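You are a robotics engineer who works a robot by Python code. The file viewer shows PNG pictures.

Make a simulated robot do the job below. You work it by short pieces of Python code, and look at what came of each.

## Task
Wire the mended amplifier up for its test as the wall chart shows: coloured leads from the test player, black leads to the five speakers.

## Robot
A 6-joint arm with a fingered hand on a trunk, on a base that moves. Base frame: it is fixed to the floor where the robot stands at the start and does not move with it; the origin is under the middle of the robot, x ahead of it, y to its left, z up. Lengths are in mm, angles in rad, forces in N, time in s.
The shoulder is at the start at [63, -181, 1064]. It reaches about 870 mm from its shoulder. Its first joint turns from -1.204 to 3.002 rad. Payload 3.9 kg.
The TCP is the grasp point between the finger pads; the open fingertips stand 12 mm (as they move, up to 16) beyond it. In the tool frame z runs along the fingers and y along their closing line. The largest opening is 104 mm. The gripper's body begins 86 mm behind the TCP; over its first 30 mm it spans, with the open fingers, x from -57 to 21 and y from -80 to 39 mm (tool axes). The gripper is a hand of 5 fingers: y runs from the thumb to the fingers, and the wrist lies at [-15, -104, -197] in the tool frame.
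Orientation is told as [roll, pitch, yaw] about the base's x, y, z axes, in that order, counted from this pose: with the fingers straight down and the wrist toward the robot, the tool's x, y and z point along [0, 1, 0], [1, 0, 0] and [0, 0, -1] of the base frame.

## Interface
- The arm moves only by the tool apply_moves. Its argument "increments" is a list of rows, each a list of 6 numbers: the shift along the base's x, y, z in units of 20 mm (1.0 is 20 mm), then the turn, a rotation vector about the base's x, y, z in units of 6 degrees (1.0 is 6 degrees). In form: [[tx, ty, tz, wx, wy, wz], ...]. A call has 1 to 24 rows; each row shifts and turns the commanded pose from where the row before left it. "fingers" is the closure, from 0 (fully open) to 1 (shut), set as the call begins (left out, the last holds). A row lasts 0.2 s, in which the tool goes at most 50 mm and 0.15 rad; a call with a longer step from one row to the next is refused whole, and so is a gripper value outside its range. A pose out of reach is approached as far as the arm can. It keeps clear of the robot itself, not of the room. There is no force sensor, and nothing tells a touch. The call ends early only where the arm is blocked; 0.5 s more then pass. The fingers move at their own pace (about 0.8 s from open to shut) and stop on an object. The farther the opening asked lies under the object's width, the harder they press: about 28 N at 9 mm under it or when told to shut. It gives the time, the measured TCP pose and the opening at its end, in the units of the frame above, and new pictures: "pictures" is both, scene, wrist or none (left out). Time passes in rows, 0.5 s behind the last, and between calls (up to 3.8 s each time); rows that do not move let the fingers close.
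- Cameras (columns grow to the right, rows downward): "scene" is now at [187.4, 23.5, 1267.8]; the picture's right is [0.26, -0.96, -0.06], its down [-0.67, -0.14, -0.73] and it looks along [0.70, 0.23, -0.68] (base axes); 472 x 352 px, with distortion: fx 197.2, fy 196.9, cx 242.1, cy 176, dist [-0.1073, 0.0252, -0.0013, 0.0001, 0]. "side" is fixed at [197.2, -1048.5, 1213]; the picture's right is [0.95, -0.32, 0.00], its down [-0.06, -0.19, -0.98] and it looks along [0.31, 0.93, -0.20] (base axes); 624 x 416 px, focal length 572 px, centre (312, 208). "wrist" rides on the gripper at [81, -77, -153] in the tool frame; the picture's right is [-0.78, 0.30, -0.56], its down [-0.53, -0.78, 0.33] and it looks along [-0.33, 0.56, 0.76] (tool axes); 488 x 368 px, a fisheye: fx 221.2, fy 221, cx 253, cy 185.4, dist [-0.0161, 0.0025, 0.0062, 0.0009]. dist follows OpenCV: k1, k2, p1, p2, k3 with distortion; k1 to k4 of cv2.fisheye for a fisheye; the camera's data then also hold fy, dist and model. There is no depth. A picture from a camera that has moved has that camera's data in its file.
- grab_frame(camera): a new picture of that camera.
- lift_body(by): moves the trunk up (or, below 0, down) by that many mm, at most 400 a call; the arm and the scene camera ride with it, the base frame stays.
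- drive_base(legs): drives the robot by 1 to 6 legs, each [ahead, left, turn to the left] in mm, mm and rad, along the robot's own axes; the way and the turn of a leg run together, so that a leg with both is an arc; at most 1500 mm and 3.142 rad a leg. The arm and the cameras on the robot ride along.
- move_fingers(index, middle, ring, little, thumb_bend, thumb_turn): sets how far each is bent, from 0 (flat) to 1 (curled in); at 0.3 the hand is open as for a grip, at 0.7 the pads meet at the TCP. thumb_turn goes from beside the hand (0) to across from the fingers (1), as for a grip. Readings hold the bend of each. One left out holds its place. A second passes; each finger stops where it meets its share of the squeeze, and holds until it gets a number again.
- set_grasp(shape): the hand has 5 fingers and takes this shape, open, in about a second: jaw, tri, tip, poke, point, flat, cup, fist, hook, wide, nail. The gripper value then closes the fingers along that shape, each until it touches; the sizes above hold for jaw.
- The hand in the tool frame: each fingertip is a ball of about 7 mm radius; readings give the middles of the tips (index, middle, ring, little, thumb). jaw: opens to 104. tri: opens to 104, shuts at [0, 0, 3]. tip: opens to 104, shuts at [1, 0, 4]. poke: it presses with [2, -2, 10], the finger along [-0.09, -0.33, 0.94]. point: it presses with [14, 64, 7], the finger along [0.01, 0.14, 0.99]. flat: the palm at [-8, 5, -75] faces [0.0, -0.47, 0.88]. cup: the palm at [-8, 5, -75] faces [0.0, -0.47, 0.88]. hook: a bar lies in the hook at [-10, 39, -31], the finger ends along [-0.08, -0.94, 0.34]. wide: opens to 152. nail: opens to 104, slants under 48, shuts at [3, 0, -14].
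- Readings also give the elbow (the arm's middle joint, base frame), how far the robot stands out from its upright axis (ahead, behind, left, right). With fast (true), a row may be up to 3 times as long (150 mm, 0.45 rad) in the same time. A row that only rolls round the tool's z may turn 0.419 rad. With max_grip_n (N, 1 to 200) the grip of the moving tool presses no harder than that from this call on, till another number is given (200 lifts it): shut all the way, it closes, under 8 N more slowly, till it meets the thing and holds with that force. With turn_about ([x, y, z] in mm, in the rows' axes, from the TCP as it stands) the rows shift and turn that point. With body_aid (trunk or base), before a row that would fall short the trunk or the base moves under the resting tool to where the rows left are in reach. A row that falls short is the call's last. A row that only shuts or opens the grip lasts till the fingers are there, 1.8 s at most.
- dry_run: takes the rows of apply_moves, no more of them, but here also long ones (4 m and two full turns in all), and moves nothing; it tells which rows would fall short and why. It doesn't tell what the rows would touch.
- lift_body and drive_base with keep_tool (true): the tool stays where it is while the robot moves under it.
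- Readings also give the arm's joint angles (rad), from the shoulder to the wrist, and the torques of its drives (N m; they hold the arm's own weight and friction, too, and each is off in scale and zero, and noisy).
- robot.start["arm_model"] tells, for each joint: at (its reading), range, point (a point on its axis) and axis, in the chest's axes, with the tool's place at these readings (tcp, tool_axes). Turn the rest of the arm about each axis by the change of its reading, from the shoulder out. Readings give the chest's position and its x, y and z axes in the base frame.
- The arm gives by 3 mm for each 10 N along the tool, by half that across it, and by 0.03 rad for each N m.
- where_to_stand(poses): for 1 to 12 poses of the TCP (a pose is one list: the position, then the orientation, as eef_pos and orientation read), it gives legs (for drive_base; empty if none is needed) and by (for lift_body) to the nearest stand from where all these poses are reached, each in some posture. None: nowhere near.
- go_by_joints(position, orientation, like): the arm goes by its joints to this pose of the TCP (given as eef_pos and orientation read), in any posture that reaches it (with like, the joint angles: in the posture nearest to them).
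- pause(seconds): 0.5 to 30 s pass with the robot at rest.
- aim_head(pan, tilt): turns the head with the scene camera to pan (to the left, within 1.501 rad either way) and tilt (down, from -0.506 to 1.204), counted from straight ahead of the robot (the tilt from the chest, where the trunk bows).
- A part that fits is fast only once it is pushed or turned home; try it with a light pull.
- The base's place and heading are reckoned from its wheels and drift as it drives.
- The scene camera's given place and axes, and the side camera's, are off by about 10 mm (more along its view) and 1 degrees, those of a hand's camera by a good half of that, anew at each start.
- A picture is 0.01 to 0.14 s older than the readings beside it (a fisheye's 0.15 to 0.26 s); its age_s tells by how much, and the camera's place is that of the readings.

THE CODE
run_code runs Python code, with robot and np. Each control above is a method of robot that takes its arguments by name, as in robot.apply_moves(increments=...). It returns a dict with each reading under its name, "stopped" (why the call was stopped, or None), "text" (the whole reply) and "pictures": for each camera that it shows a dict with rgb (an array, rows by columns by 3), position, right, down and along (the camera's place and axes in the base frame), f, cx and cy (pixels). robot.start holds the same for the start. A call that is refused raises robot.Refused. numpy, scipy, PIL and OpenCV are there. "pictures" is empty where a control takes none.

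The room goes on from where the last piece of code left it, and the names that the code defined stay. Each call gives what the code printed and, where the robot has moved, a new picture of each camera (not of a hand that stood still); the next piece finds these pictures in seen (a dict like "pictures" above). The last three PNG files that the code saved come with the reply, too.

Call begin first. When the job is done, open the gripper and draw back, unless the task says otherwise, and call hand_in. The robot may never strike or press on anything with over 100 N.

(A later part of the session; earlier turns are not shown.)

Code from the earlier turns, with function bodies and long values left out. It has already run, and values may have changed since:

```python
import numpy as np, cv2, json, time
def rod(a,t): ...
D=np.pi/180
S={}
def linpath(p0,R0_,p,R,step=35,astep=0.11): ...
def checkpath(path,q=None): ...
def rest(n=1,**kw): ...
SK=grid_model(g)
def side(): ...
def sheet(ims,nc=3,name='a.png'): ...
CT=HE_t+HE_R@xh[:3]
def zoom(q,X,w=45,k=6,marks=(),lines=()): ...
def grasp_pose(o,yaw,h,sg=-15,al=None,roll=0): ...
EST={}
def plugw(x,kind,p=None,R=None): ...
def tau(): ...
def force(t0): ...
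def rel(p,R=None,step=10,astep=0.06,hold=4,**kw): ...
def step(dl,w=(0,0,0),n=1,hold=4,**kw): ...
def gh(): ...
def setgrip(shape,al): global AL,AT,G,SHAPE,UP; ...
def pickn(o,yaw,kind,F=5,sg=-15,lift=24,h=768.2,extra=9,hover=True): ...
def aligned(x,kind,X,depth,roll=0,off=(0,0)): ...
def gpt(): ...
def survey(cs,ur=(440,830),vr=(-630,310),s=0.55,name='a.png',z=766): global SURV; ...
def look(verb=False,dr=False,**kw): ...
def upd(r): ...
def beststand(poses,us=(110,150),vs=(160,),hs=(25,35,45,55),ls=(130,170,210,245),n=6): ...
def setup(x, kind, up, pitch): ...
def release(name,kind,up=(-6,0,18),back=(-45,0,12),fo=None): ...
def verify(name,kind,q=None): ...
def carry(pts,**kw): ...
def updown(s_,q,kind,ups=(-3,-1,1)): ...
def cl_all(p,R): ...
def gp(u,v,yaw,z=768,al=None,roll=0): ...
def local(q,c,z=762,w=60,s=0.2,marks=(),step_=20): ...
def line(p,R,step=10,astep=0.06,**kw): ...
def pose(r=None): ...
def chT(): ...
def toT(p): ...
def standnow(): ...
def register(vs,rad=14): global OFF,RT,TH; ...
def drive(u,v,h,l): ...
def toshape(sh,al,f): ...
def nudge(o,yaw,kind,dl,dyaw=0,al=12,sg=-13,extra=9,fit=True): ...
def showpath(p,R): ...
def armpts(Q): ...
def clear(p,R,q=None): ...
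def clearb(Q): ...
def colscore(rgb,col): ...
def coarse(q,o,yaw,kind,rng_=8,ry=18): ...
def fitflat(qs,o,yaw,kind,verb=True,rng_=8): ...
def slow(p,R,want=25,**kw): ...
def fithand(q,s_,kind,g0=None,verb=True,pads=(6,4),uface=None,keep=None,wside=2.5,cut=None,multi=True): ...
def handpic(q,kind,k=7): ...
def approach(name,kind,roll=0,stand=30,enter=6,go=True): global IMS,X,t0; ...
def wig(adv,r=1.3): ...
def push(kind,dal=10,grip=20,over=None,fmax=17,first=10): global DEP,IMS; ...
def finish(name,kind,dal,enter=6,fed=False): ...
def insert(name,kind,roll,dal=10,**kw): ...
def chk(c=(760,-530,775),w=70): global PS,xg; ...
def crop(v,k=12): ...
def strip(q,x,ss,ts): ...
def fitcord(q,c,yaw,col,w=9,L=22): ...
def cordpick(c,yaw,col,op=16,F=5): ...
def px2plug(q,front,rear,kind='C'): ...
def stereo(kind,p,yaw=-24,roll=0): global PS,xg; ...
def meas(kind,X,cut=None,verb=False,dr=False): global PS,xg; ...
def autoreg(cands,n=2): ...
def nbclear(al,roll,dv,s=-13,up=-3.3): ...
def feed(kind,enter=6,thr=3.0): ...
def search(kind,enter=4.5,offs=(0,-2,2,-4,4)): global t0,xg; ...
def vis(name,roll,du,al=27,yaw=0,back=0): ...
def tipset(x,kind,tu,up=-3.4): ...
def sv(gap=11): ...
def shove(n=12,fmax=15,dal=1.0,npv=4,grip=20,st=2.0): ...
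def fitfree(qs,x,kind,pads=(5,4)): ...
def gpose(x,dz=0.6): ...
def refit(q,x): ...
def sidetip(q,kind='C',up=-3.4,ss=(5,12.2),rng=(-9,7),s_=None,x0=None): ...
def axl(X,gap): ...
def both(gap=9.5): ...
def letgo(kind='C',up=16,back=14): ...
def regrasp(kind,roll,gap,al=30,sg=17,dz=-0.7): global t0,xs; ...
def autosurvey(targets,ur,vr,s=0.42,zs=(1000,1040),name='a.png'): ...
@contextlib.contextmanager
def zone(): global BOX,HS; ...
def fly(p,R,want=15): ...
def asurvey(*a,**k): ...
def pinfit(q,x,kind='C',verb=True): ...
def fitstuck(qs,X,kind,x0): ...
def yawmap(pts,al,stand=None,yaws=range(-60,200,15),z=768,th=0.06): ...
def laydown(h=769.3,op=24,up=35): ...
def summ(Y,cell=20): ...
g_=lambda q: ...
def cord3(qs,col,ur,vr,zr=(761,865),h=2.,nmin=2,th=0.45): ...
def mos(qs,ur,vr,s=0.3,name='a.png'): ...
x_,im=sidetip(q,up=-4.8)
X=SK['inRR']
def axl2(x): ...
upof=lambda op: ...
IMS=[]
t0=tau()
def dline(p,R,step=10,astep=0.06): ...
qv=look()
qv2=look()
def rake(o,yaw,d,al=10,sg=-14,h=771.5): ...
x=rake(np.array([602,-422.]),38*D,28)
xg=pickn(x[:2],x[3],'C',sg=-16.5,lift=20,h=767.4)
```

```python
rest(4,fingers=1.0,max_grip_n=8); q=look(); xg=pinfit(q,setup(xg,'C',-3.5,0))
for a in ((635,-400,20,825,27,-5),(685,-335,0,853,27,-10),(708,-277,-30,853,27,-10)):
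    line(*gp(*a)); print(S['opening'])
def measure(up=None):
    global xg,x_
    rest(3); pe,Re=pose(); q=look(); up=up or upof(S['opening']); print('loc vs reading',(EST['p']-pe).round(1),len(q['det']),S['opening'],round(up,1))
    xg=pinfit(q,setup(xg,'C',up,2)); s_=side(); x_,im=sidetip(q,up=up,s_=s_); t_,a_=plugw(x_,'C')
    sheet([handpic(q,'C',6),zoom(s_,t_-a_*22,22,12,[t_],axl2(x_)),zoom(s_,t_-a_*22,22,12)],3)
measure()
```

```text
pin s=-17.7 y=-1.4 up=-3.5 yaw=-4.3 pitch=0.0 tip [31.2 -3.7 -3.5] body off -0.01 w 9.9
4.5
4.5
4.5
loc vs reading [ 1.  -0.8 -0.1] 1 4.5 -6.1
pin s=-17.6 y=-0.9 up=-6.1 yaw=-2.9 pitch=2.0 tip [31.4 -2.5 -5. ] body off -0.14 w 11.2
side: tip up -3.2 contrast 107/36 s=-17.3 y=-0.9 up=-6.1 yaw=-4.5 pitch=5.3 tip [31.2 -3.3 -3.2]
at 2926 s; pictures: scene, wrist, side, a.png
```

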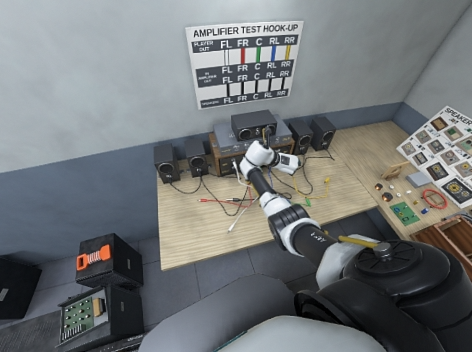

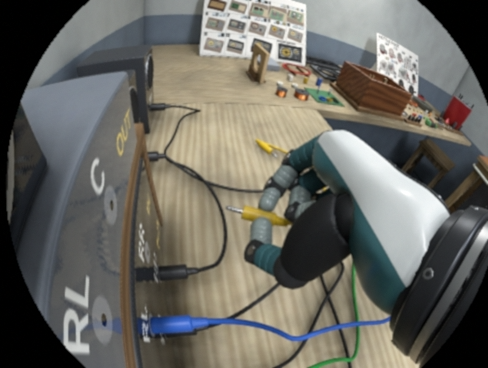

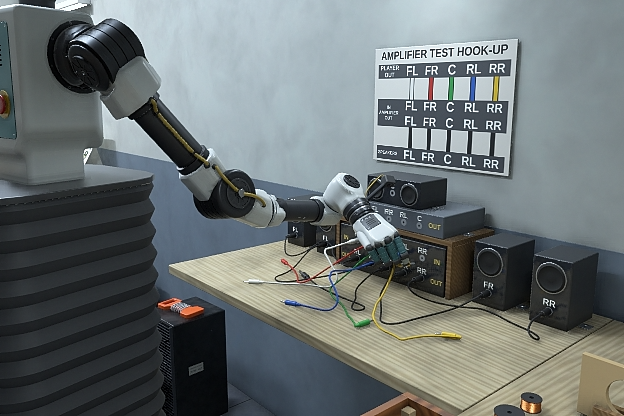

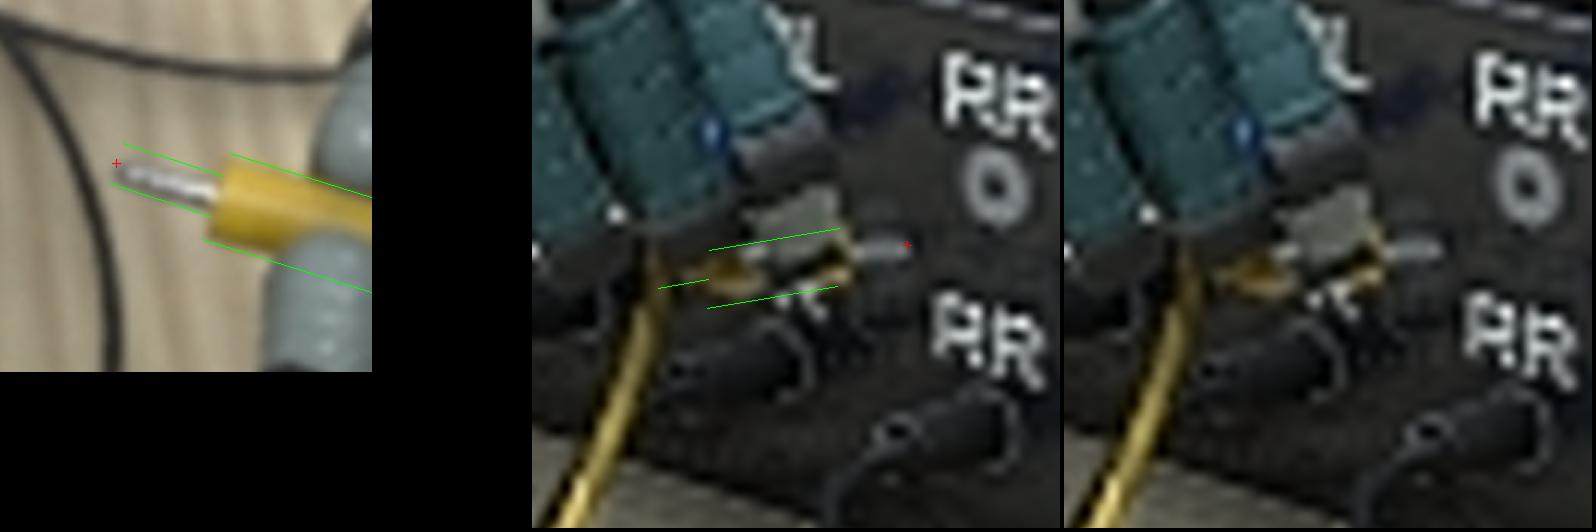

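```python
def approach2(name,roll=-12,stand=36,dal=1.5,dz=0.0,kind='C'):
    global X,t0,IMS,xg
    X=SK[name]
    def al_(dep):
        p,R=aligned(xg,kind,X,dep,roll*D); M=rod(np.array([0,-1.,0]),dal*D); tip=X+[dep,0,0]; return tip+M@(p-tip)+[0,0,dz],M@R
    c=cl_all(*al_(6))[[0,15,16]]; print('clearance at 6 mm',c); assert c[0]>-3
    ck=checkpath(linpath(*pose(),*al_(-stand),10,0.06)); assert ck['ok'] and ck['clear'][0]>0 and ck['margin']>0.02,ck
    rel(*al_(-stand)); rest(2); E0=EST['p'].copy(); e,a_,q=meas(kind,X,verb=True); print('loc-dr',(EST['p']-E0).round(1),len(q['det']),e,a_)
    rel(*al_(-stand+6)); e,a_,q=meas(kind,X); print(len(q['det']),name in [d[0] for d in q['det']],e,a_)
    IMS=[zoom(q,X+e/2,30,5,[X+e,X]),zoom(side(),X-[50,0,0],22,7,[X],axl2(xg))]
    for dep in (-11,-4):
        step([dep-e[0],-e[1],dz-e[2]],n=2); e,a_,q=meas(kind,X,dr=True); print(e,len(q['det'])); IMS.append(zoom(q,X+e/2,21,7,[X+e,X]))
    if np.hypot(e[1],e[2]-dz)>0.4:
        step([0,-e[1],dz-e[2]]); e,a_,q=meas(kind,X,dr=True); print(e); IMS.append(zoom(q,X+e/2,21,7,[X+e,X]))
    t0=tau(); sheet(IMS,5); print(S['opening'])
xg=tipset(x_,'C',-3.6,-5.0); approach2('inRR')
```

```text
clearance at 6 mm [-3. 24. 12.]
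Traceback (most recent call last):
  File "code359", line 16, in <module>
    xg=tipset(x_,'C',-3.6,-5.0); approach2('inRR')
                                 ~~~~~~~~~^^^^^^^^
  File "code359", line 6, in approach2
    c=cl_all(*al_(6))[[0,15,16]]; print('clearance at 6 mm',c); assert c[0]>-3
                                                                       ^^^^^^^
AssertionError
at 2926 s; pictures: none, as the robot has not moved
```

```python
approach2('inRR',dal=3)
```

```text
clearance at 6 mm [ 1. 25. 12.]
pin s=-17.7 y=-1.1 up=-5.0 yaw=-4.3 pitch=2.6 tip [31.4 -3.5 -3.6] body off -0.11 w 10.3
loc-dr [0.1 0.6 0.9] 3 [-35.73   0.88   0.95] [1.   0.02 0.05]
2 True [-31.28   0.2   -0.01] [ 1.   -0.    0.05]
[-10.3   -0.16   0.45] 1
[-4.  0.  0.] 0
4.5
at 2933 s; pictures: scene, wrist, side, a.png
```

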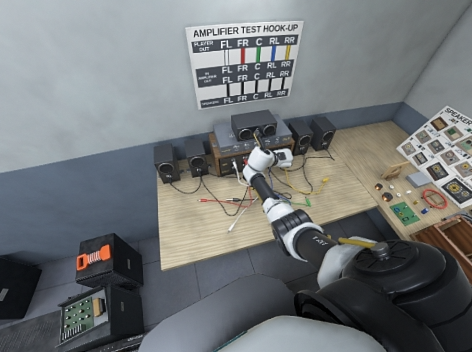

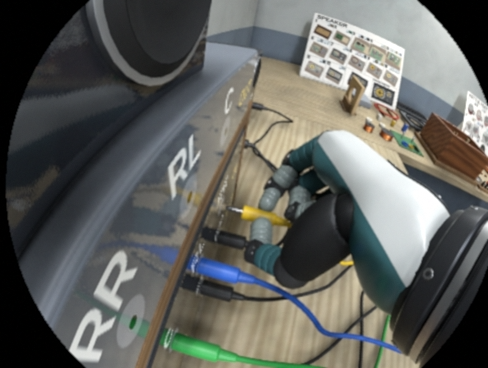

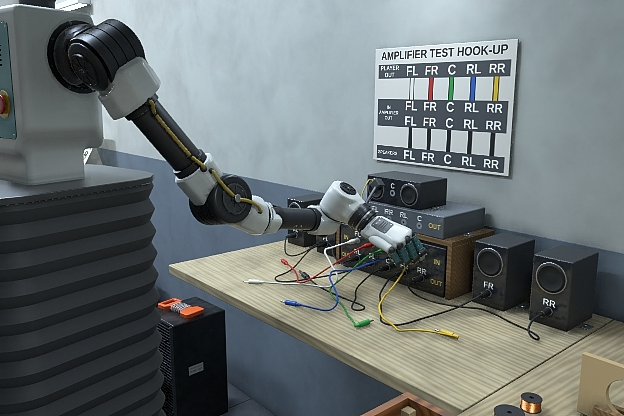

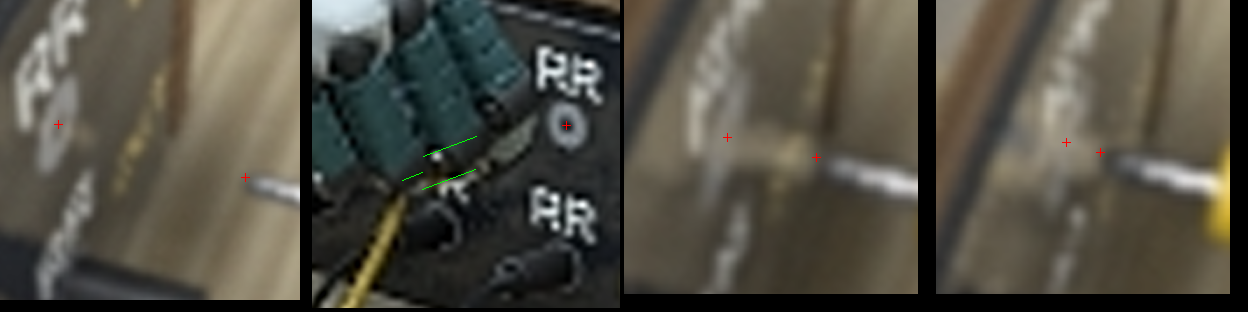

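```python
def los(d):
    v=EST['p']+EST['R']@CT-X; v[0]=0; step(v/v[2]*d,hold=3)
los(1.1); t0=tau(); ok=feed('C',5.5,thr=2.6); print(ok,S['opening']); both()
```

```text
feed -0.5:[ 0.4 -1.  -0.3] 1.1:[ 0.4 -1.  -0.2] 2.7:[-0.1  0.2 -0.1] 4.3:[1.3 0.4 0.4] 5.9:[ 2.2 -0.7  0.1]
False 4.2
at 2939 s; pictures: scene, wrist, side, a.png, b.png
```

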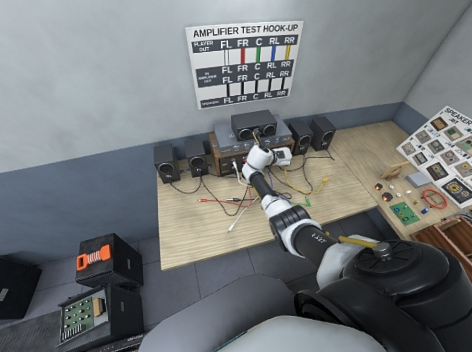

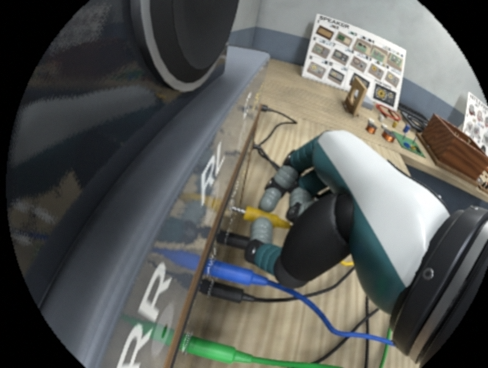

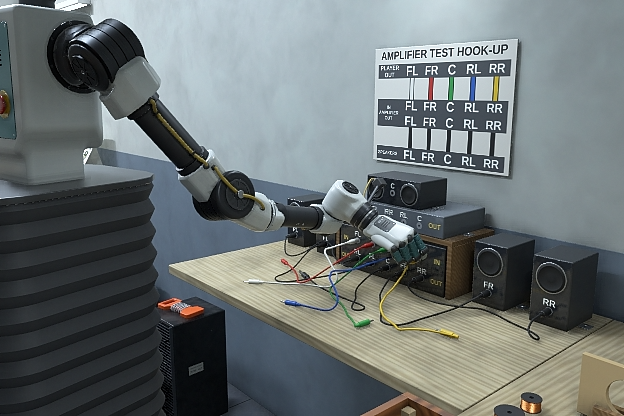

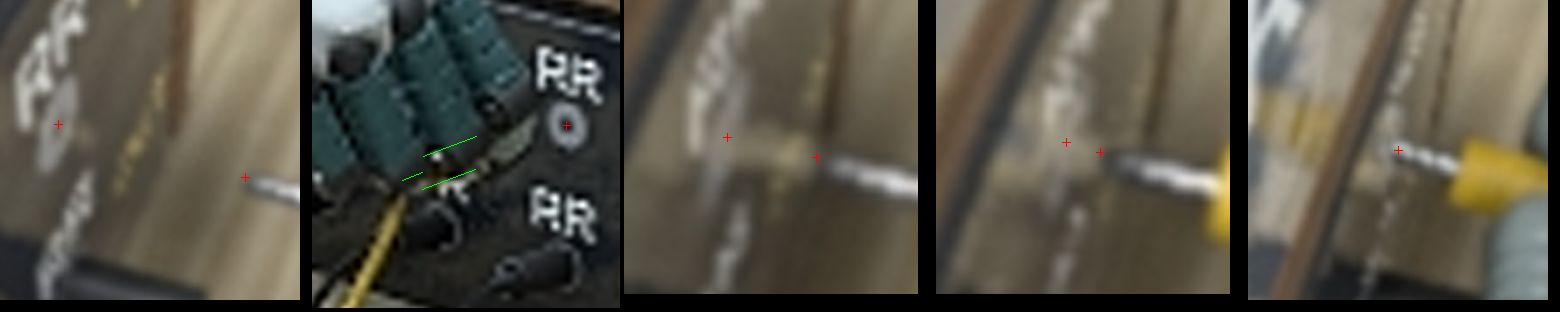

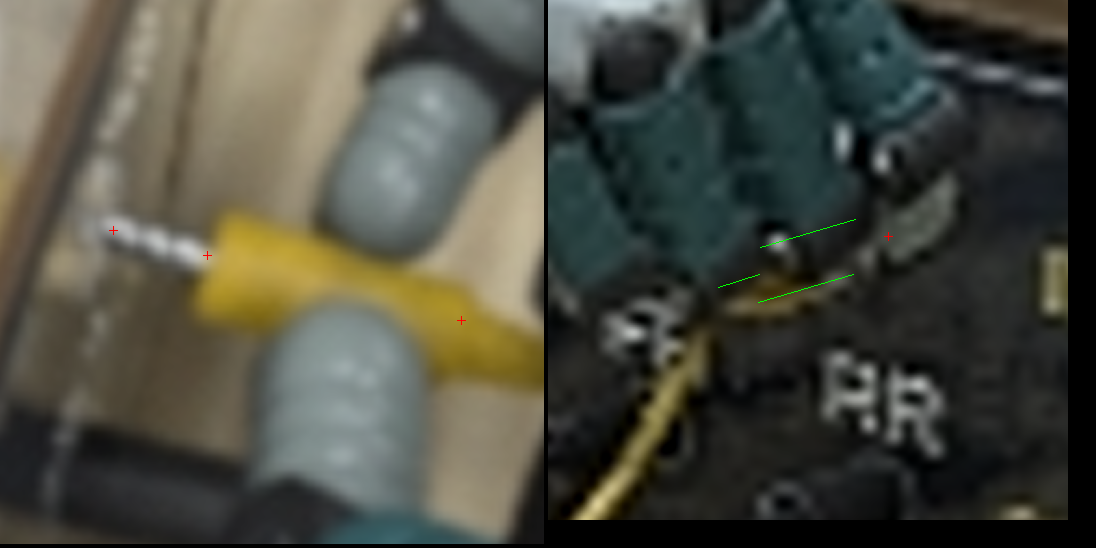

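```python
ims=[]
for d in ([0.3,0,1.0],[1.2,0,0.4],[1.2,0,0]):
    step(d,hold=3); q=look(dr=True); print(force(t0).round(1),S['opening']); ims.append(zoom(q,X-[10,0,0],24,8,[X,X-[9,0,0]]))
sheet(ims,3); both(9)
```

```text
[ 0.8 -0.9  0.5] 4.8
[ 2.2 -0.3  0.6] 4.3
[ 2.6 -0.1  0.8] 4.2
at 2943 s; pictures: scene, wrist, side, a.png, b.png
```

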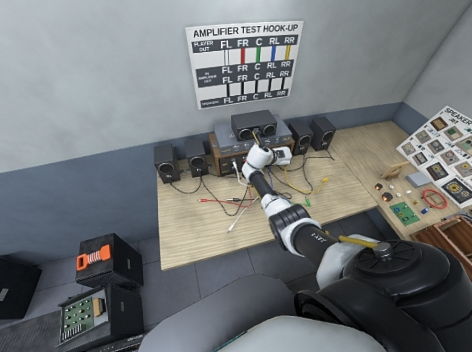

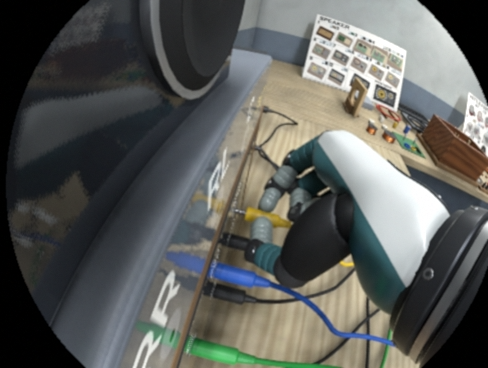

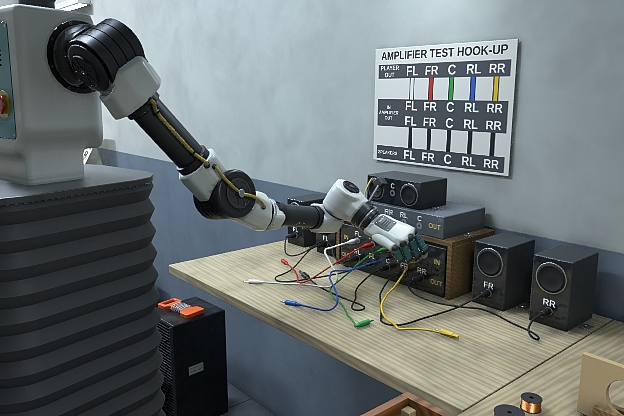

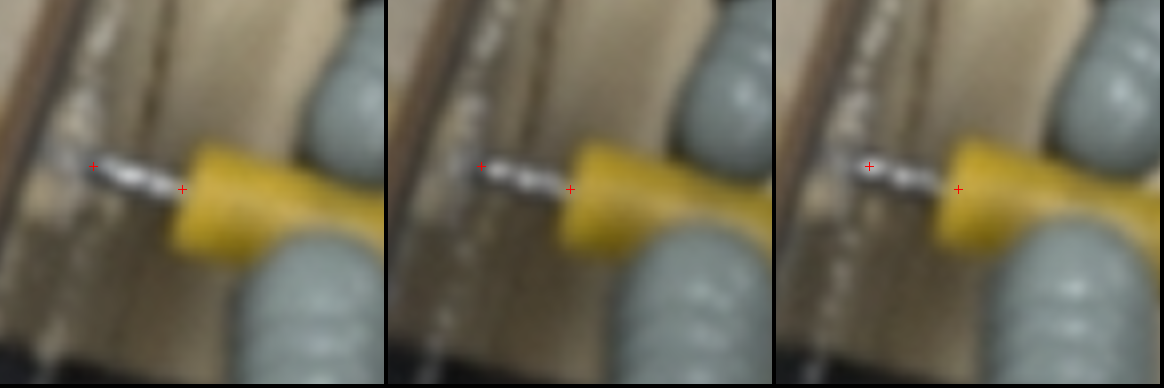

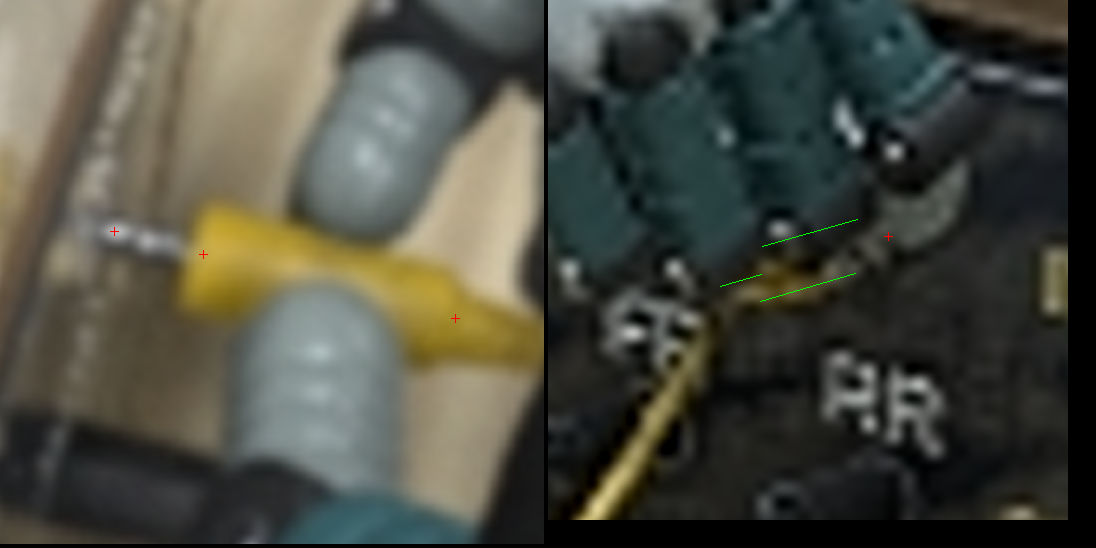

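```python
letgo(); ok=regrasp('C',-12,9.3); print(ok)
```

```text
gap 9.1 yaw 0.2 pitch 2.3 [0.07 0.29] 1.9119837096987353
gap 8.3 yaw 5.8 pitch 9.5 [-0.03  0.11] 2.1819495281999624
0 [ 0.5  -0.08 -1.41]
held 5.7
[2.2 1.5 0.5] 5.6 [-24.89  -0.01  -1.07]
True
at 2957 s; pictures: scene, wrist, side, a.png
```

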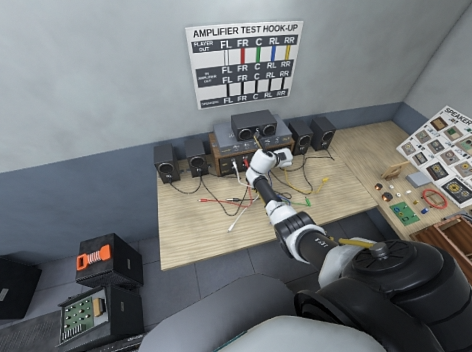

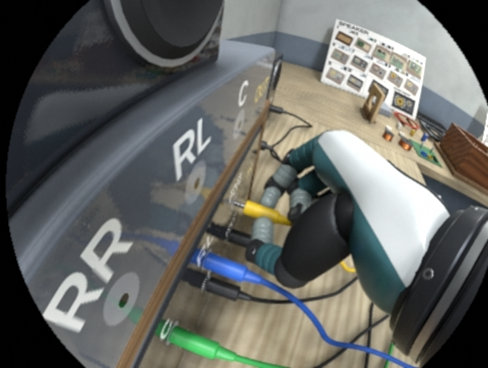

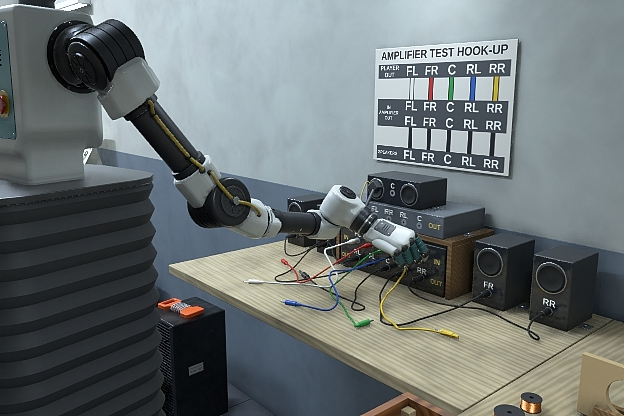

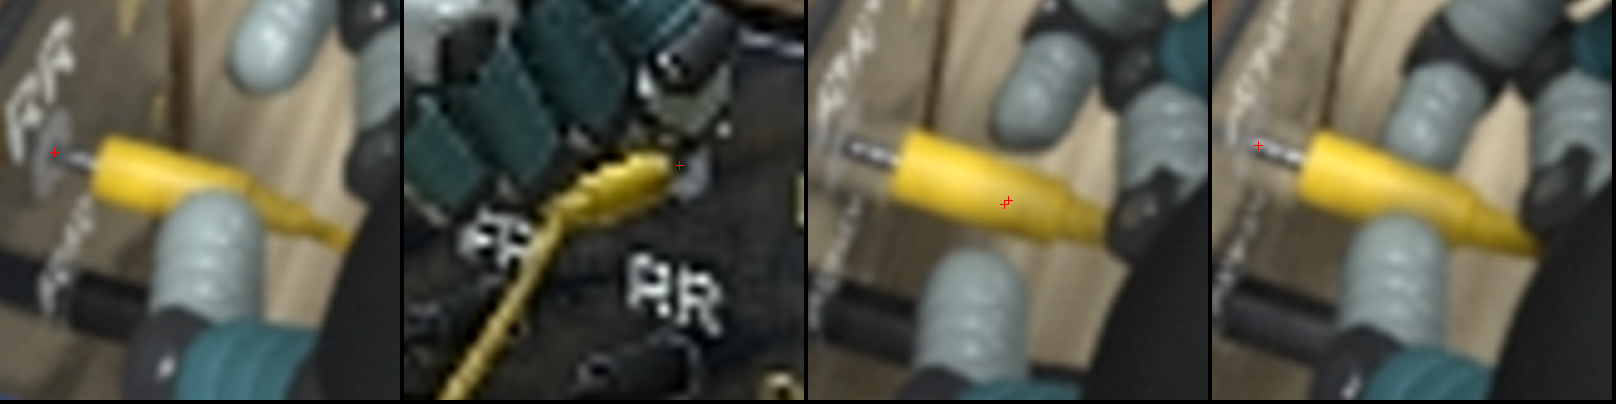

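```python
print(cl_all(*pose())[[0,15,16]])
F=shove(n=10,fmax=13.0,dal=1.0,grip=17)
```

```text
[15. 23. 16.]
-23:4.3 -21:3.1 -19:5.6 -17:7.1 -15:9.2 -13:11.1 -11:8.1 -9:12.0 -7:14.3 [14.3  0.9  0.6] 5.8 [15. 13.  4.]
at 2966 s; pictures: scene, wrist, side, c.png
```

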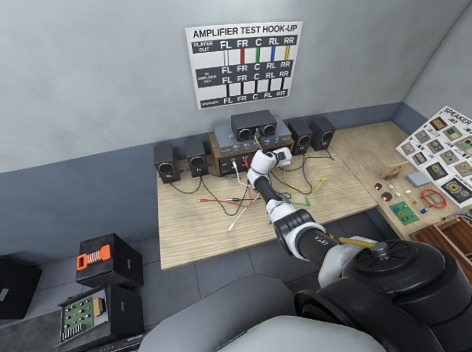

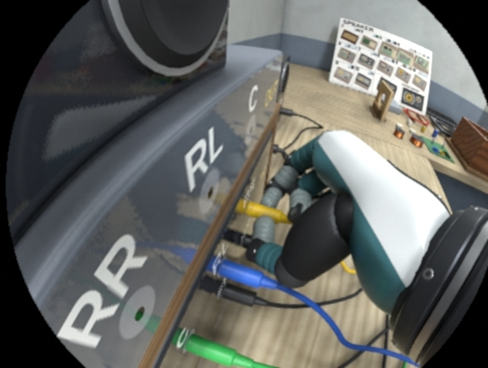

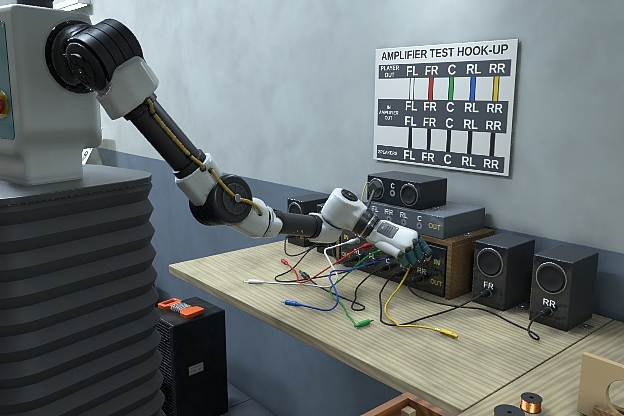

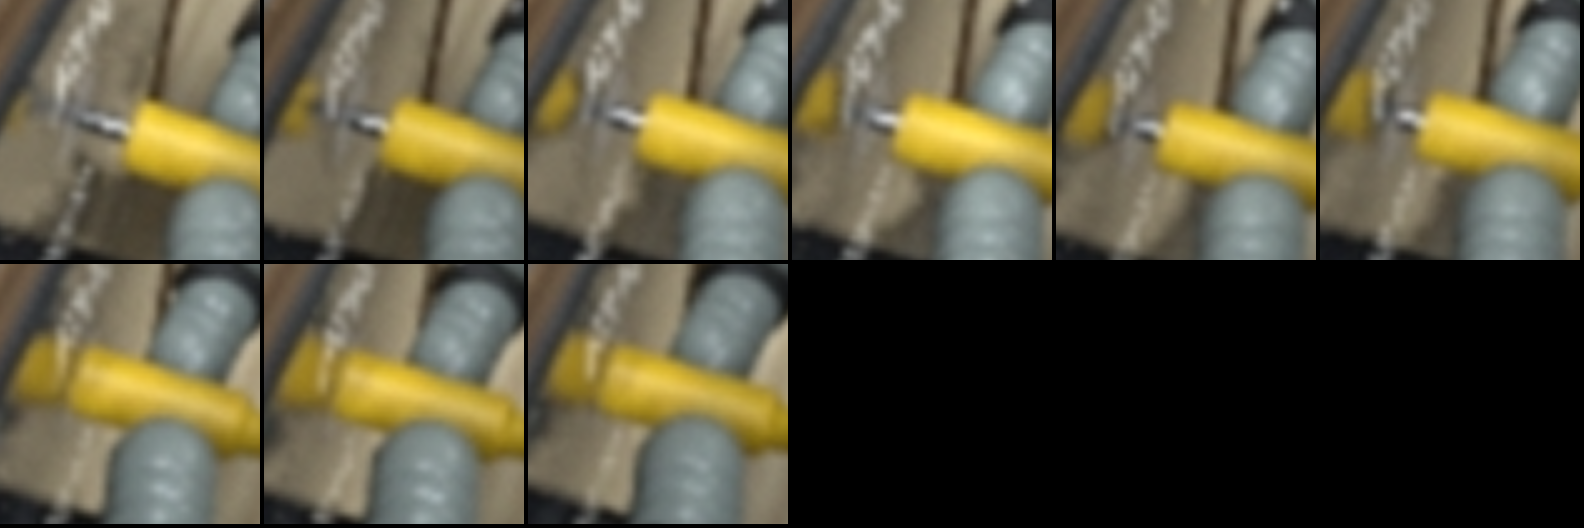

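```python
release('inRR','C')
step([-20,0,25],n=2); print(gpt())
ZONES=[[[595,-400,700],[800,-40,850]],[[540,-240,700],[600,-150,835]]]
with zone(): survey([([640,-330,1020],50,-5,10),([600,-200,1030],50,-5,10)],ur=(440,830),vr=(-560,-100),s=0.33)
```

```text
pull [-2.2  1.8  0.7]
inRR gap by rear edge 0.50 rings 3
[ 709.42 -256.46  894.85]
at 2983 s; pictures: scene, wrist, side, b.png, a.png
```

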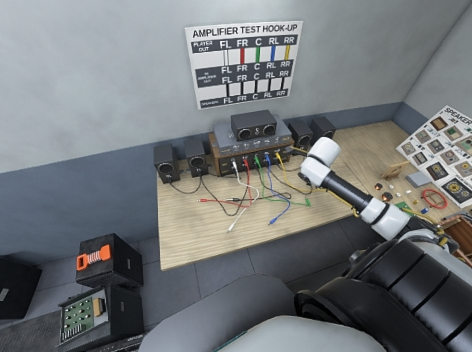

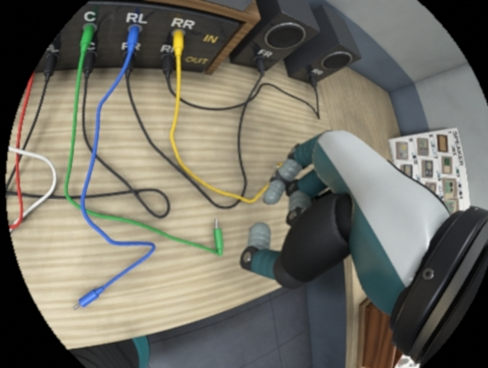

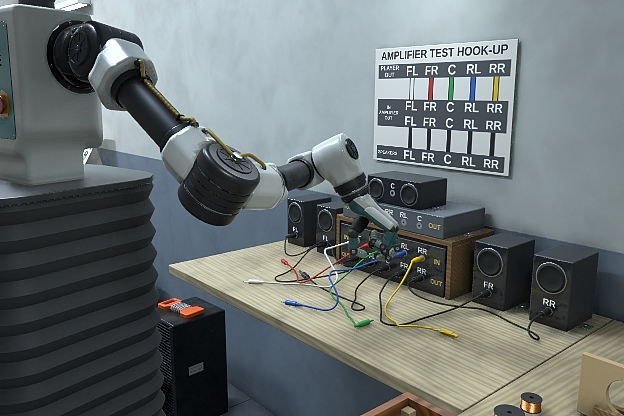

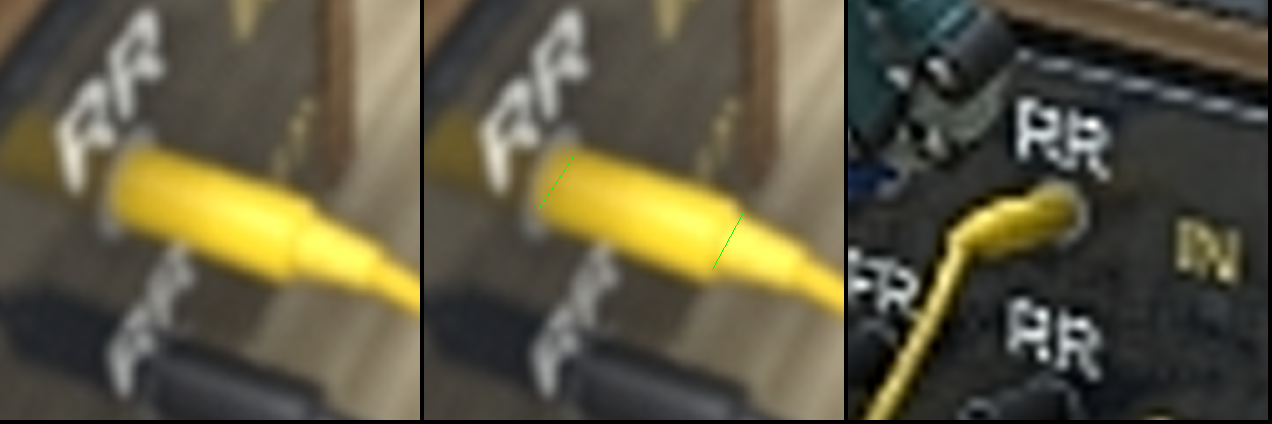

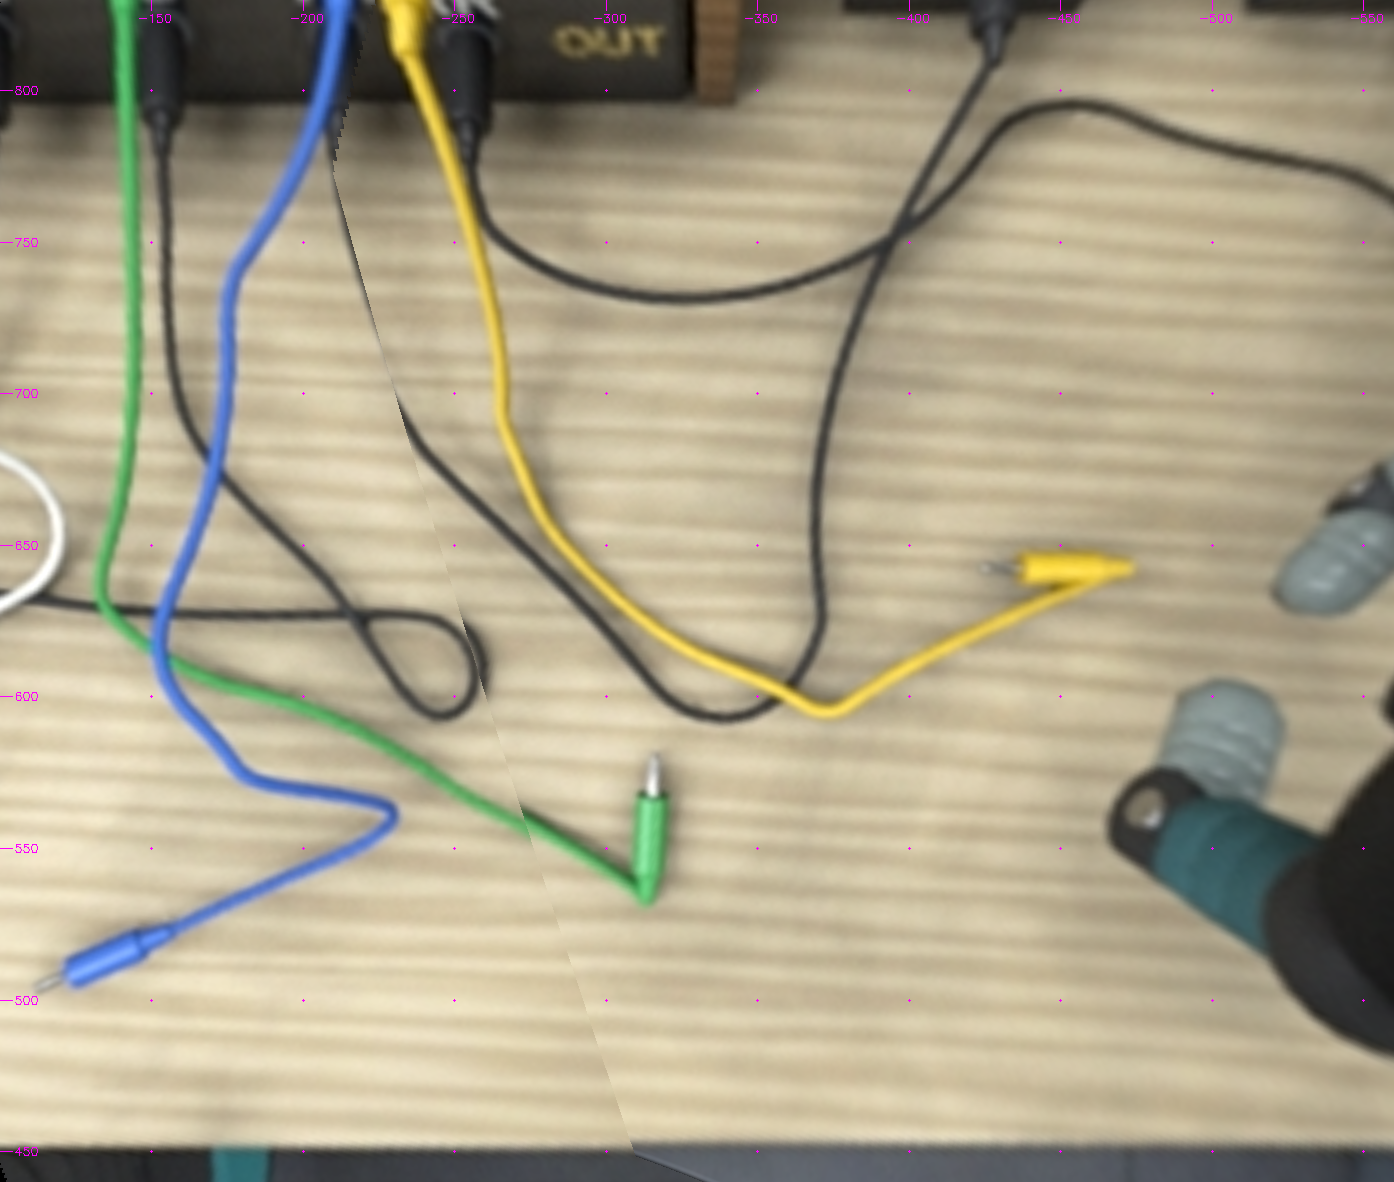

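```python
COL='green'; setgrip('nail',10)
line(*gp(565,-330,10,850,10)); 
x=rake(np.array([567,-316.]),-2*D,-13,sg=-4)
```

```text
flat [ 566.  -315.3  764.9] [-2.5  0. ] rms 0.79 coarse 0.76 [0.  0.7]
771.2 [-0.21  1.15  0.48]
flat [ 564.2 -327.2  764.9] [-21.9   0. ] rms 1.44 coarse 0.70 [-0.3  1.1]
at 2997 s; pictures: scene, wrist, side, a.png
```

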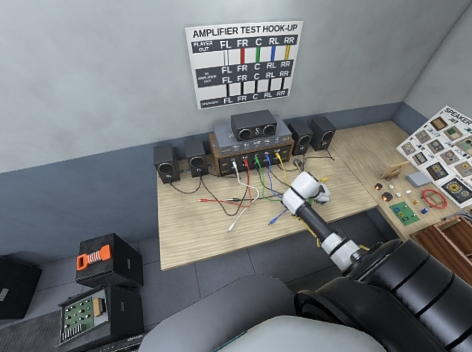

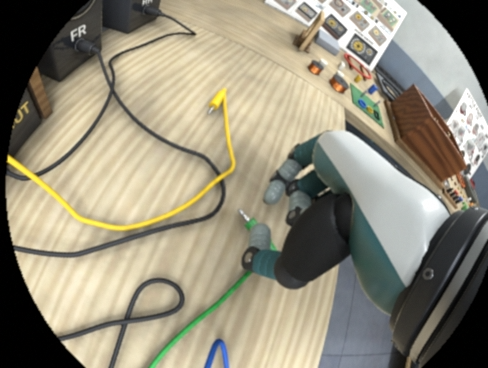

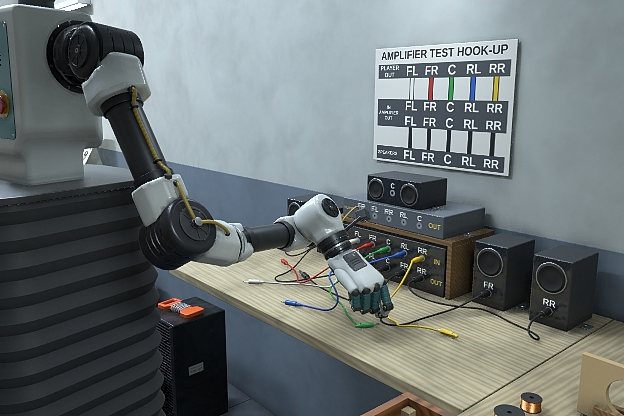

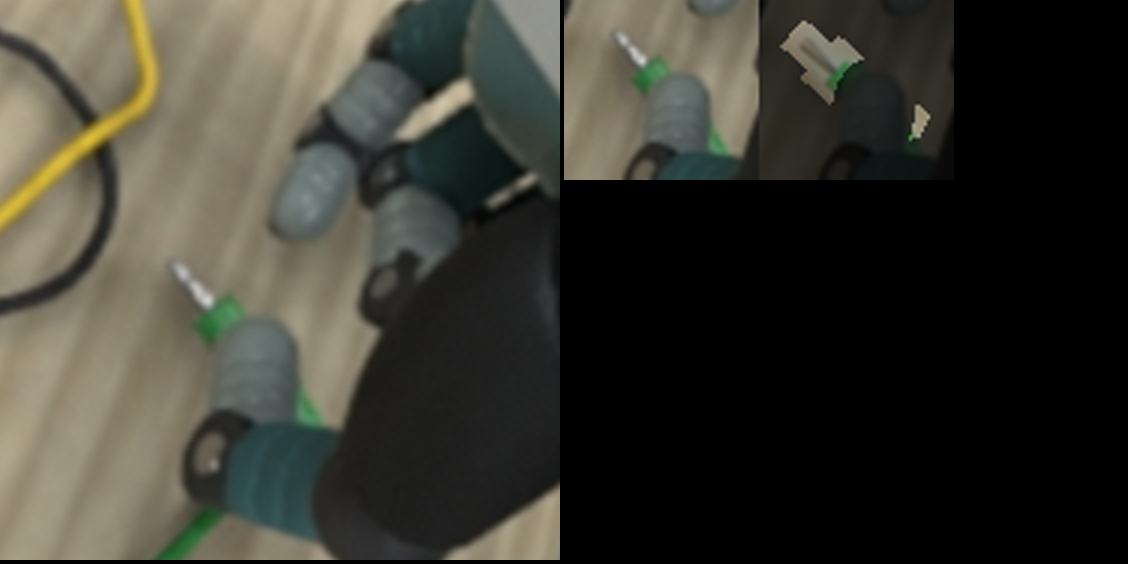

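```python
setgrip('nail',27)
xg=pickn(x[:2],-24*D,'C',sg=-16,lift=20,h=767.7)
```

```text
flat [ 564.1 -331.2  764.9] [-27.6  -0. ] rms 0.88 coarse 0.81 [-0.1  1. ]
flat [ 564.2 -330.5  764.9] [-28.9   0. ] rms 0.82 coarse 0.85 [ 0.1 -0.3]
at [-1.59 -0.15  0.11  0.11 -0.29  0.09] 767.8 -0.3
at [ 0.63 -0.84  0.61 -0.23  0.34  0.14] 768.3 -0.4
shut 6.3 [4.9, 9.1, -14.4] [3.4, -12.3, -15.5] 768.2 [ 0.12  1.37 -0.26]
hand s=-14.3 y=-0.4 up=-3.3 yaw=-2.3 pitch=0.0 tip [28.  -1.5 -3.3] rms 1.04
lifted 5.6 [3.9, 8.4, -14.0] [3.4, -12.3, -15.5]
hand s=-14.4 y=0.6 up=-3.3 yaw=-11.0 pitch=0.0 tip [27.7 -4.7 -3.3] rms 1.11
at 3009 s; pictures: scene, wrist, side, a.png
```

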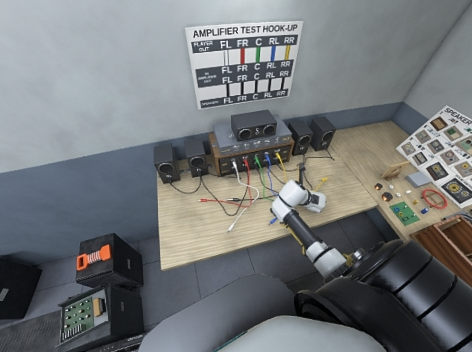

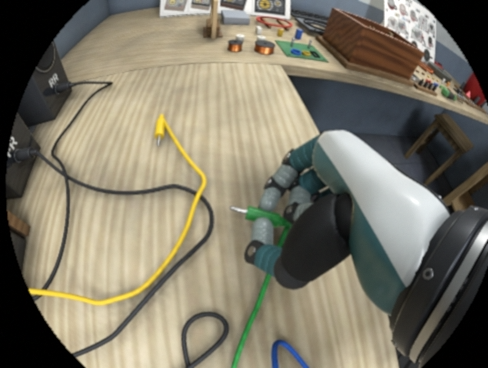

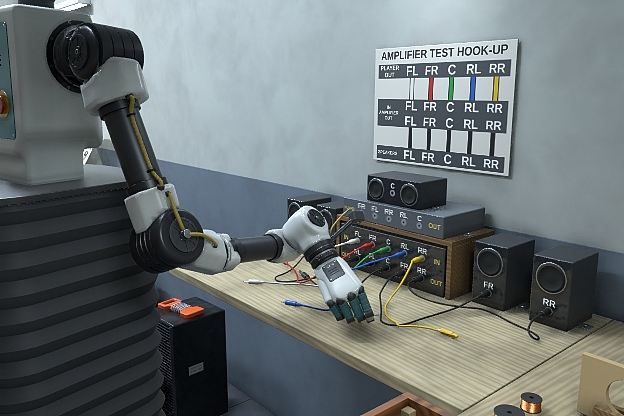

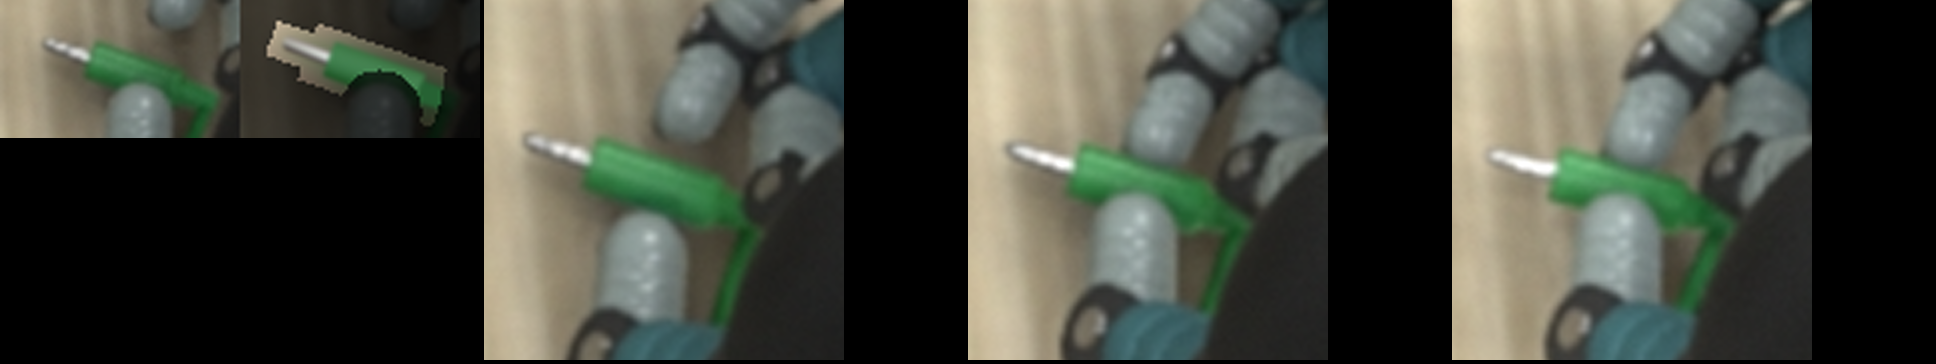

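```python
rest(4,fingers=1.0,max_grip_n=8); q=look(); xg=pinfit(q,setup(xg,'C',-4,0))
for a in ((585,-315,-22,845,27,-5),(650,-290,-20,912,27,-10),(705,-255,-30,927,27,-10)):
    line(*gp(*a)); print(S['opening'])
measure()
```

```text
pin s=-14.5 y=-0.9 up=-4.0 yaw=-4.4 pitch=-0.0 tip [28.  -3.1 -4. ] body off -0.13 w 10.9
5.0
5.0
5.0
loc vs reading [-1.  -0.3  0.9] 1 5.0 -5.6
pin s=-14.2 y=-1.0 up=-5.6 yaw=-3.1 pitch=2.0 tip [28.  -2.5 -4.6] body off 0.02 w 11.1
side: tip up -3.9 contrast 129/24 s=-14.1 y=-1.0 up=-5.6 yaw=-3.9 pitch=3.7 tip [27.9 -2.9 -3.8]
at 3018 s; pictures: scene, wrist, side, a.png
```

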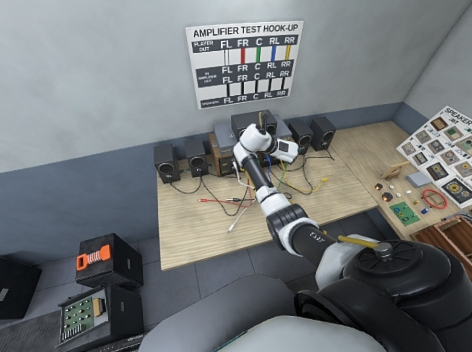

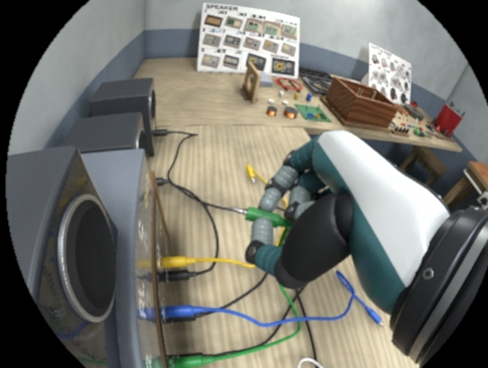

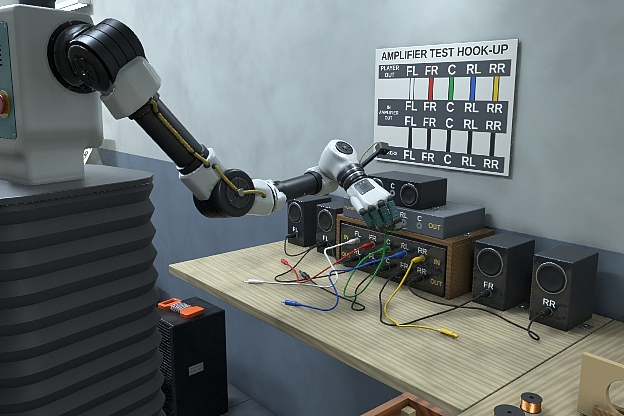

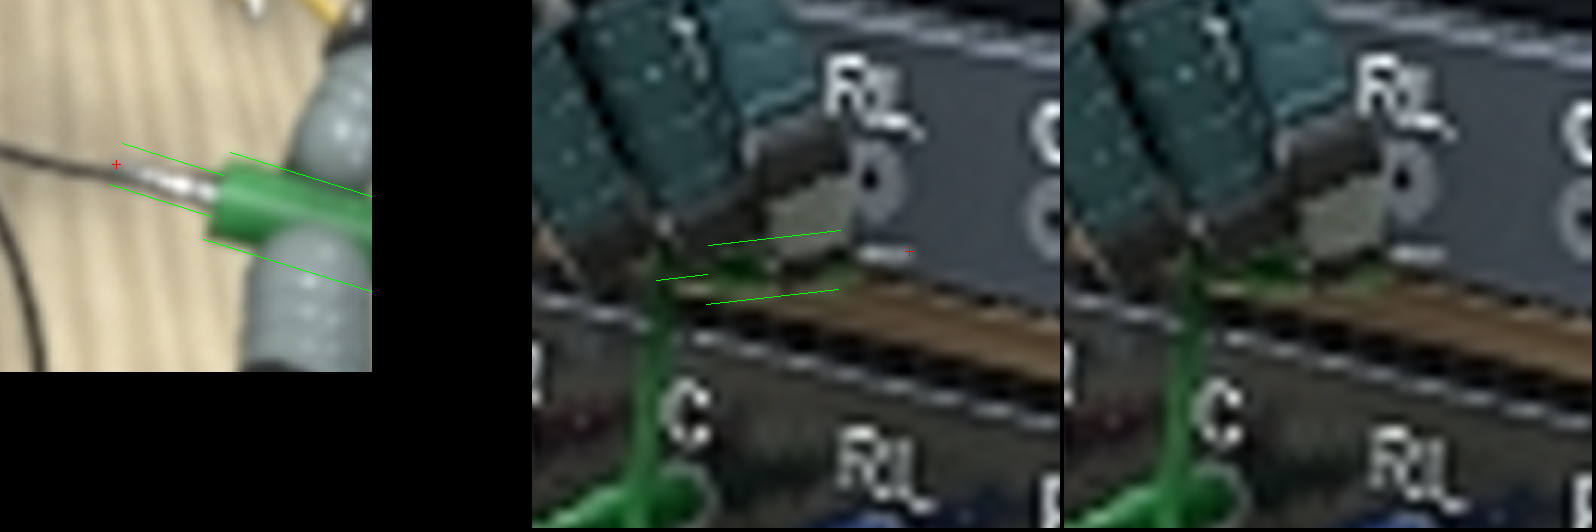

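```python
def approach2(name,roll=-12,stand=36,dal=1.5,kind='C',w=0.7):
    global X,t0,IMS,xg
    X=SK[name]; cz=[0.]
    def al_(dep):
        p,R=aligned(xg,kind,X,dep,roll*D); M=rod(np.array([0,-1.,0]),dal*D); tip=X+[dep,0,0]; return tip+M@(p-tip),M@R
    def me(**k):
        z0=plugw(xg,kind)[0][2]; x0=xg.copy(); r=meas(kind,X,**k); cz[0]+=plugw(x0,kind)[0][2]-z0; return r
    c=cl_all(*al_(6))[[0,15,16]]; print('clearance at 6 mm',c); assert c[0]>-3
    ck=checkpath(linpath(*pose(),*al_(-stand),10,0.06)); assert ck['ok'] and ck['clear'][0]>0 and ck['margin']>0.02,ck
    rel(*al_(-stand)); rest(2); e,a_,q=me(verb=True); print('cz %.1f'%cz[0],len(q['det']),e,a_)
    assert S['opening']>2 and np.abs(e-[-stand,0,0]).max()<8
    rel(*al_(-stand+6)); e,a_,q=me(); print('cz %.1f'%cz[0],len(q['det']),name in [d[0] for d in q['det']],e,a_)
    IMS=[zoom(q,X+e/2,30,5,[X+e,X]),zoom(side(),X-[50,0,0],22,7,[X],axl2(xg))]
    for dep in (-11,-4):
        step([dep-e[0],-e[1],-e[2]],n=2); e,a_,q=me(dr=True); print(e,len(q['det'])); IMS.append(zoom(q,X+e/2,21,7,[X+e,X]))
    if np.hypot(e[1],e[2])>0.4: step([0,-e[1],-e[2]])
    print('cz %.1f'%cz[0],S['opening'])
    if abs(cz[0]*w)>0.3: los(float(np.clip(cz[0]*w,-1.3,1.3)))
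    t0=tau(); sheet(IMS,5)
xg=tipset(x_,'C',-4.2,-4.8); approach2('plC',roll=-12,dal=2)
ok=feed('C',5.5,thr=2.6); print(ok,S['opening']); both()
```

```text
clearance at 6 mm [30. 24. 11.]
pin s=-14.0 y=-1.3 up=-4.8 yaw=-3.1 pitch=1.2 tip [27.7 -2.8 -4.2] body off -0.12 w 10.9
cz -0.7 2 [-36.38  -0.18  -0.73] [1.   0.01 0.04]
cz -0.2 2 True [-30.3   -0.3    0.49] [ 1.   -0.    0.04]
  moved in hand? [-0.6 -0.  -0.3]
[-11.89   0.2   -0.18] 1
[-4.  0.  0.] 0
cz -0.4 5.0
feed -0.5:[-0.8  1.3  0.8] 1.1:[-0.   1.1  0.4] 2.7:[1.8 0.5 0.3] 4.3:[2.4 0.6 0.6] 5.9:[3.6 0.4 0.4]
False 5.1
at 3030 s; pictures: scene, wrist, side, a.png, b.png
```

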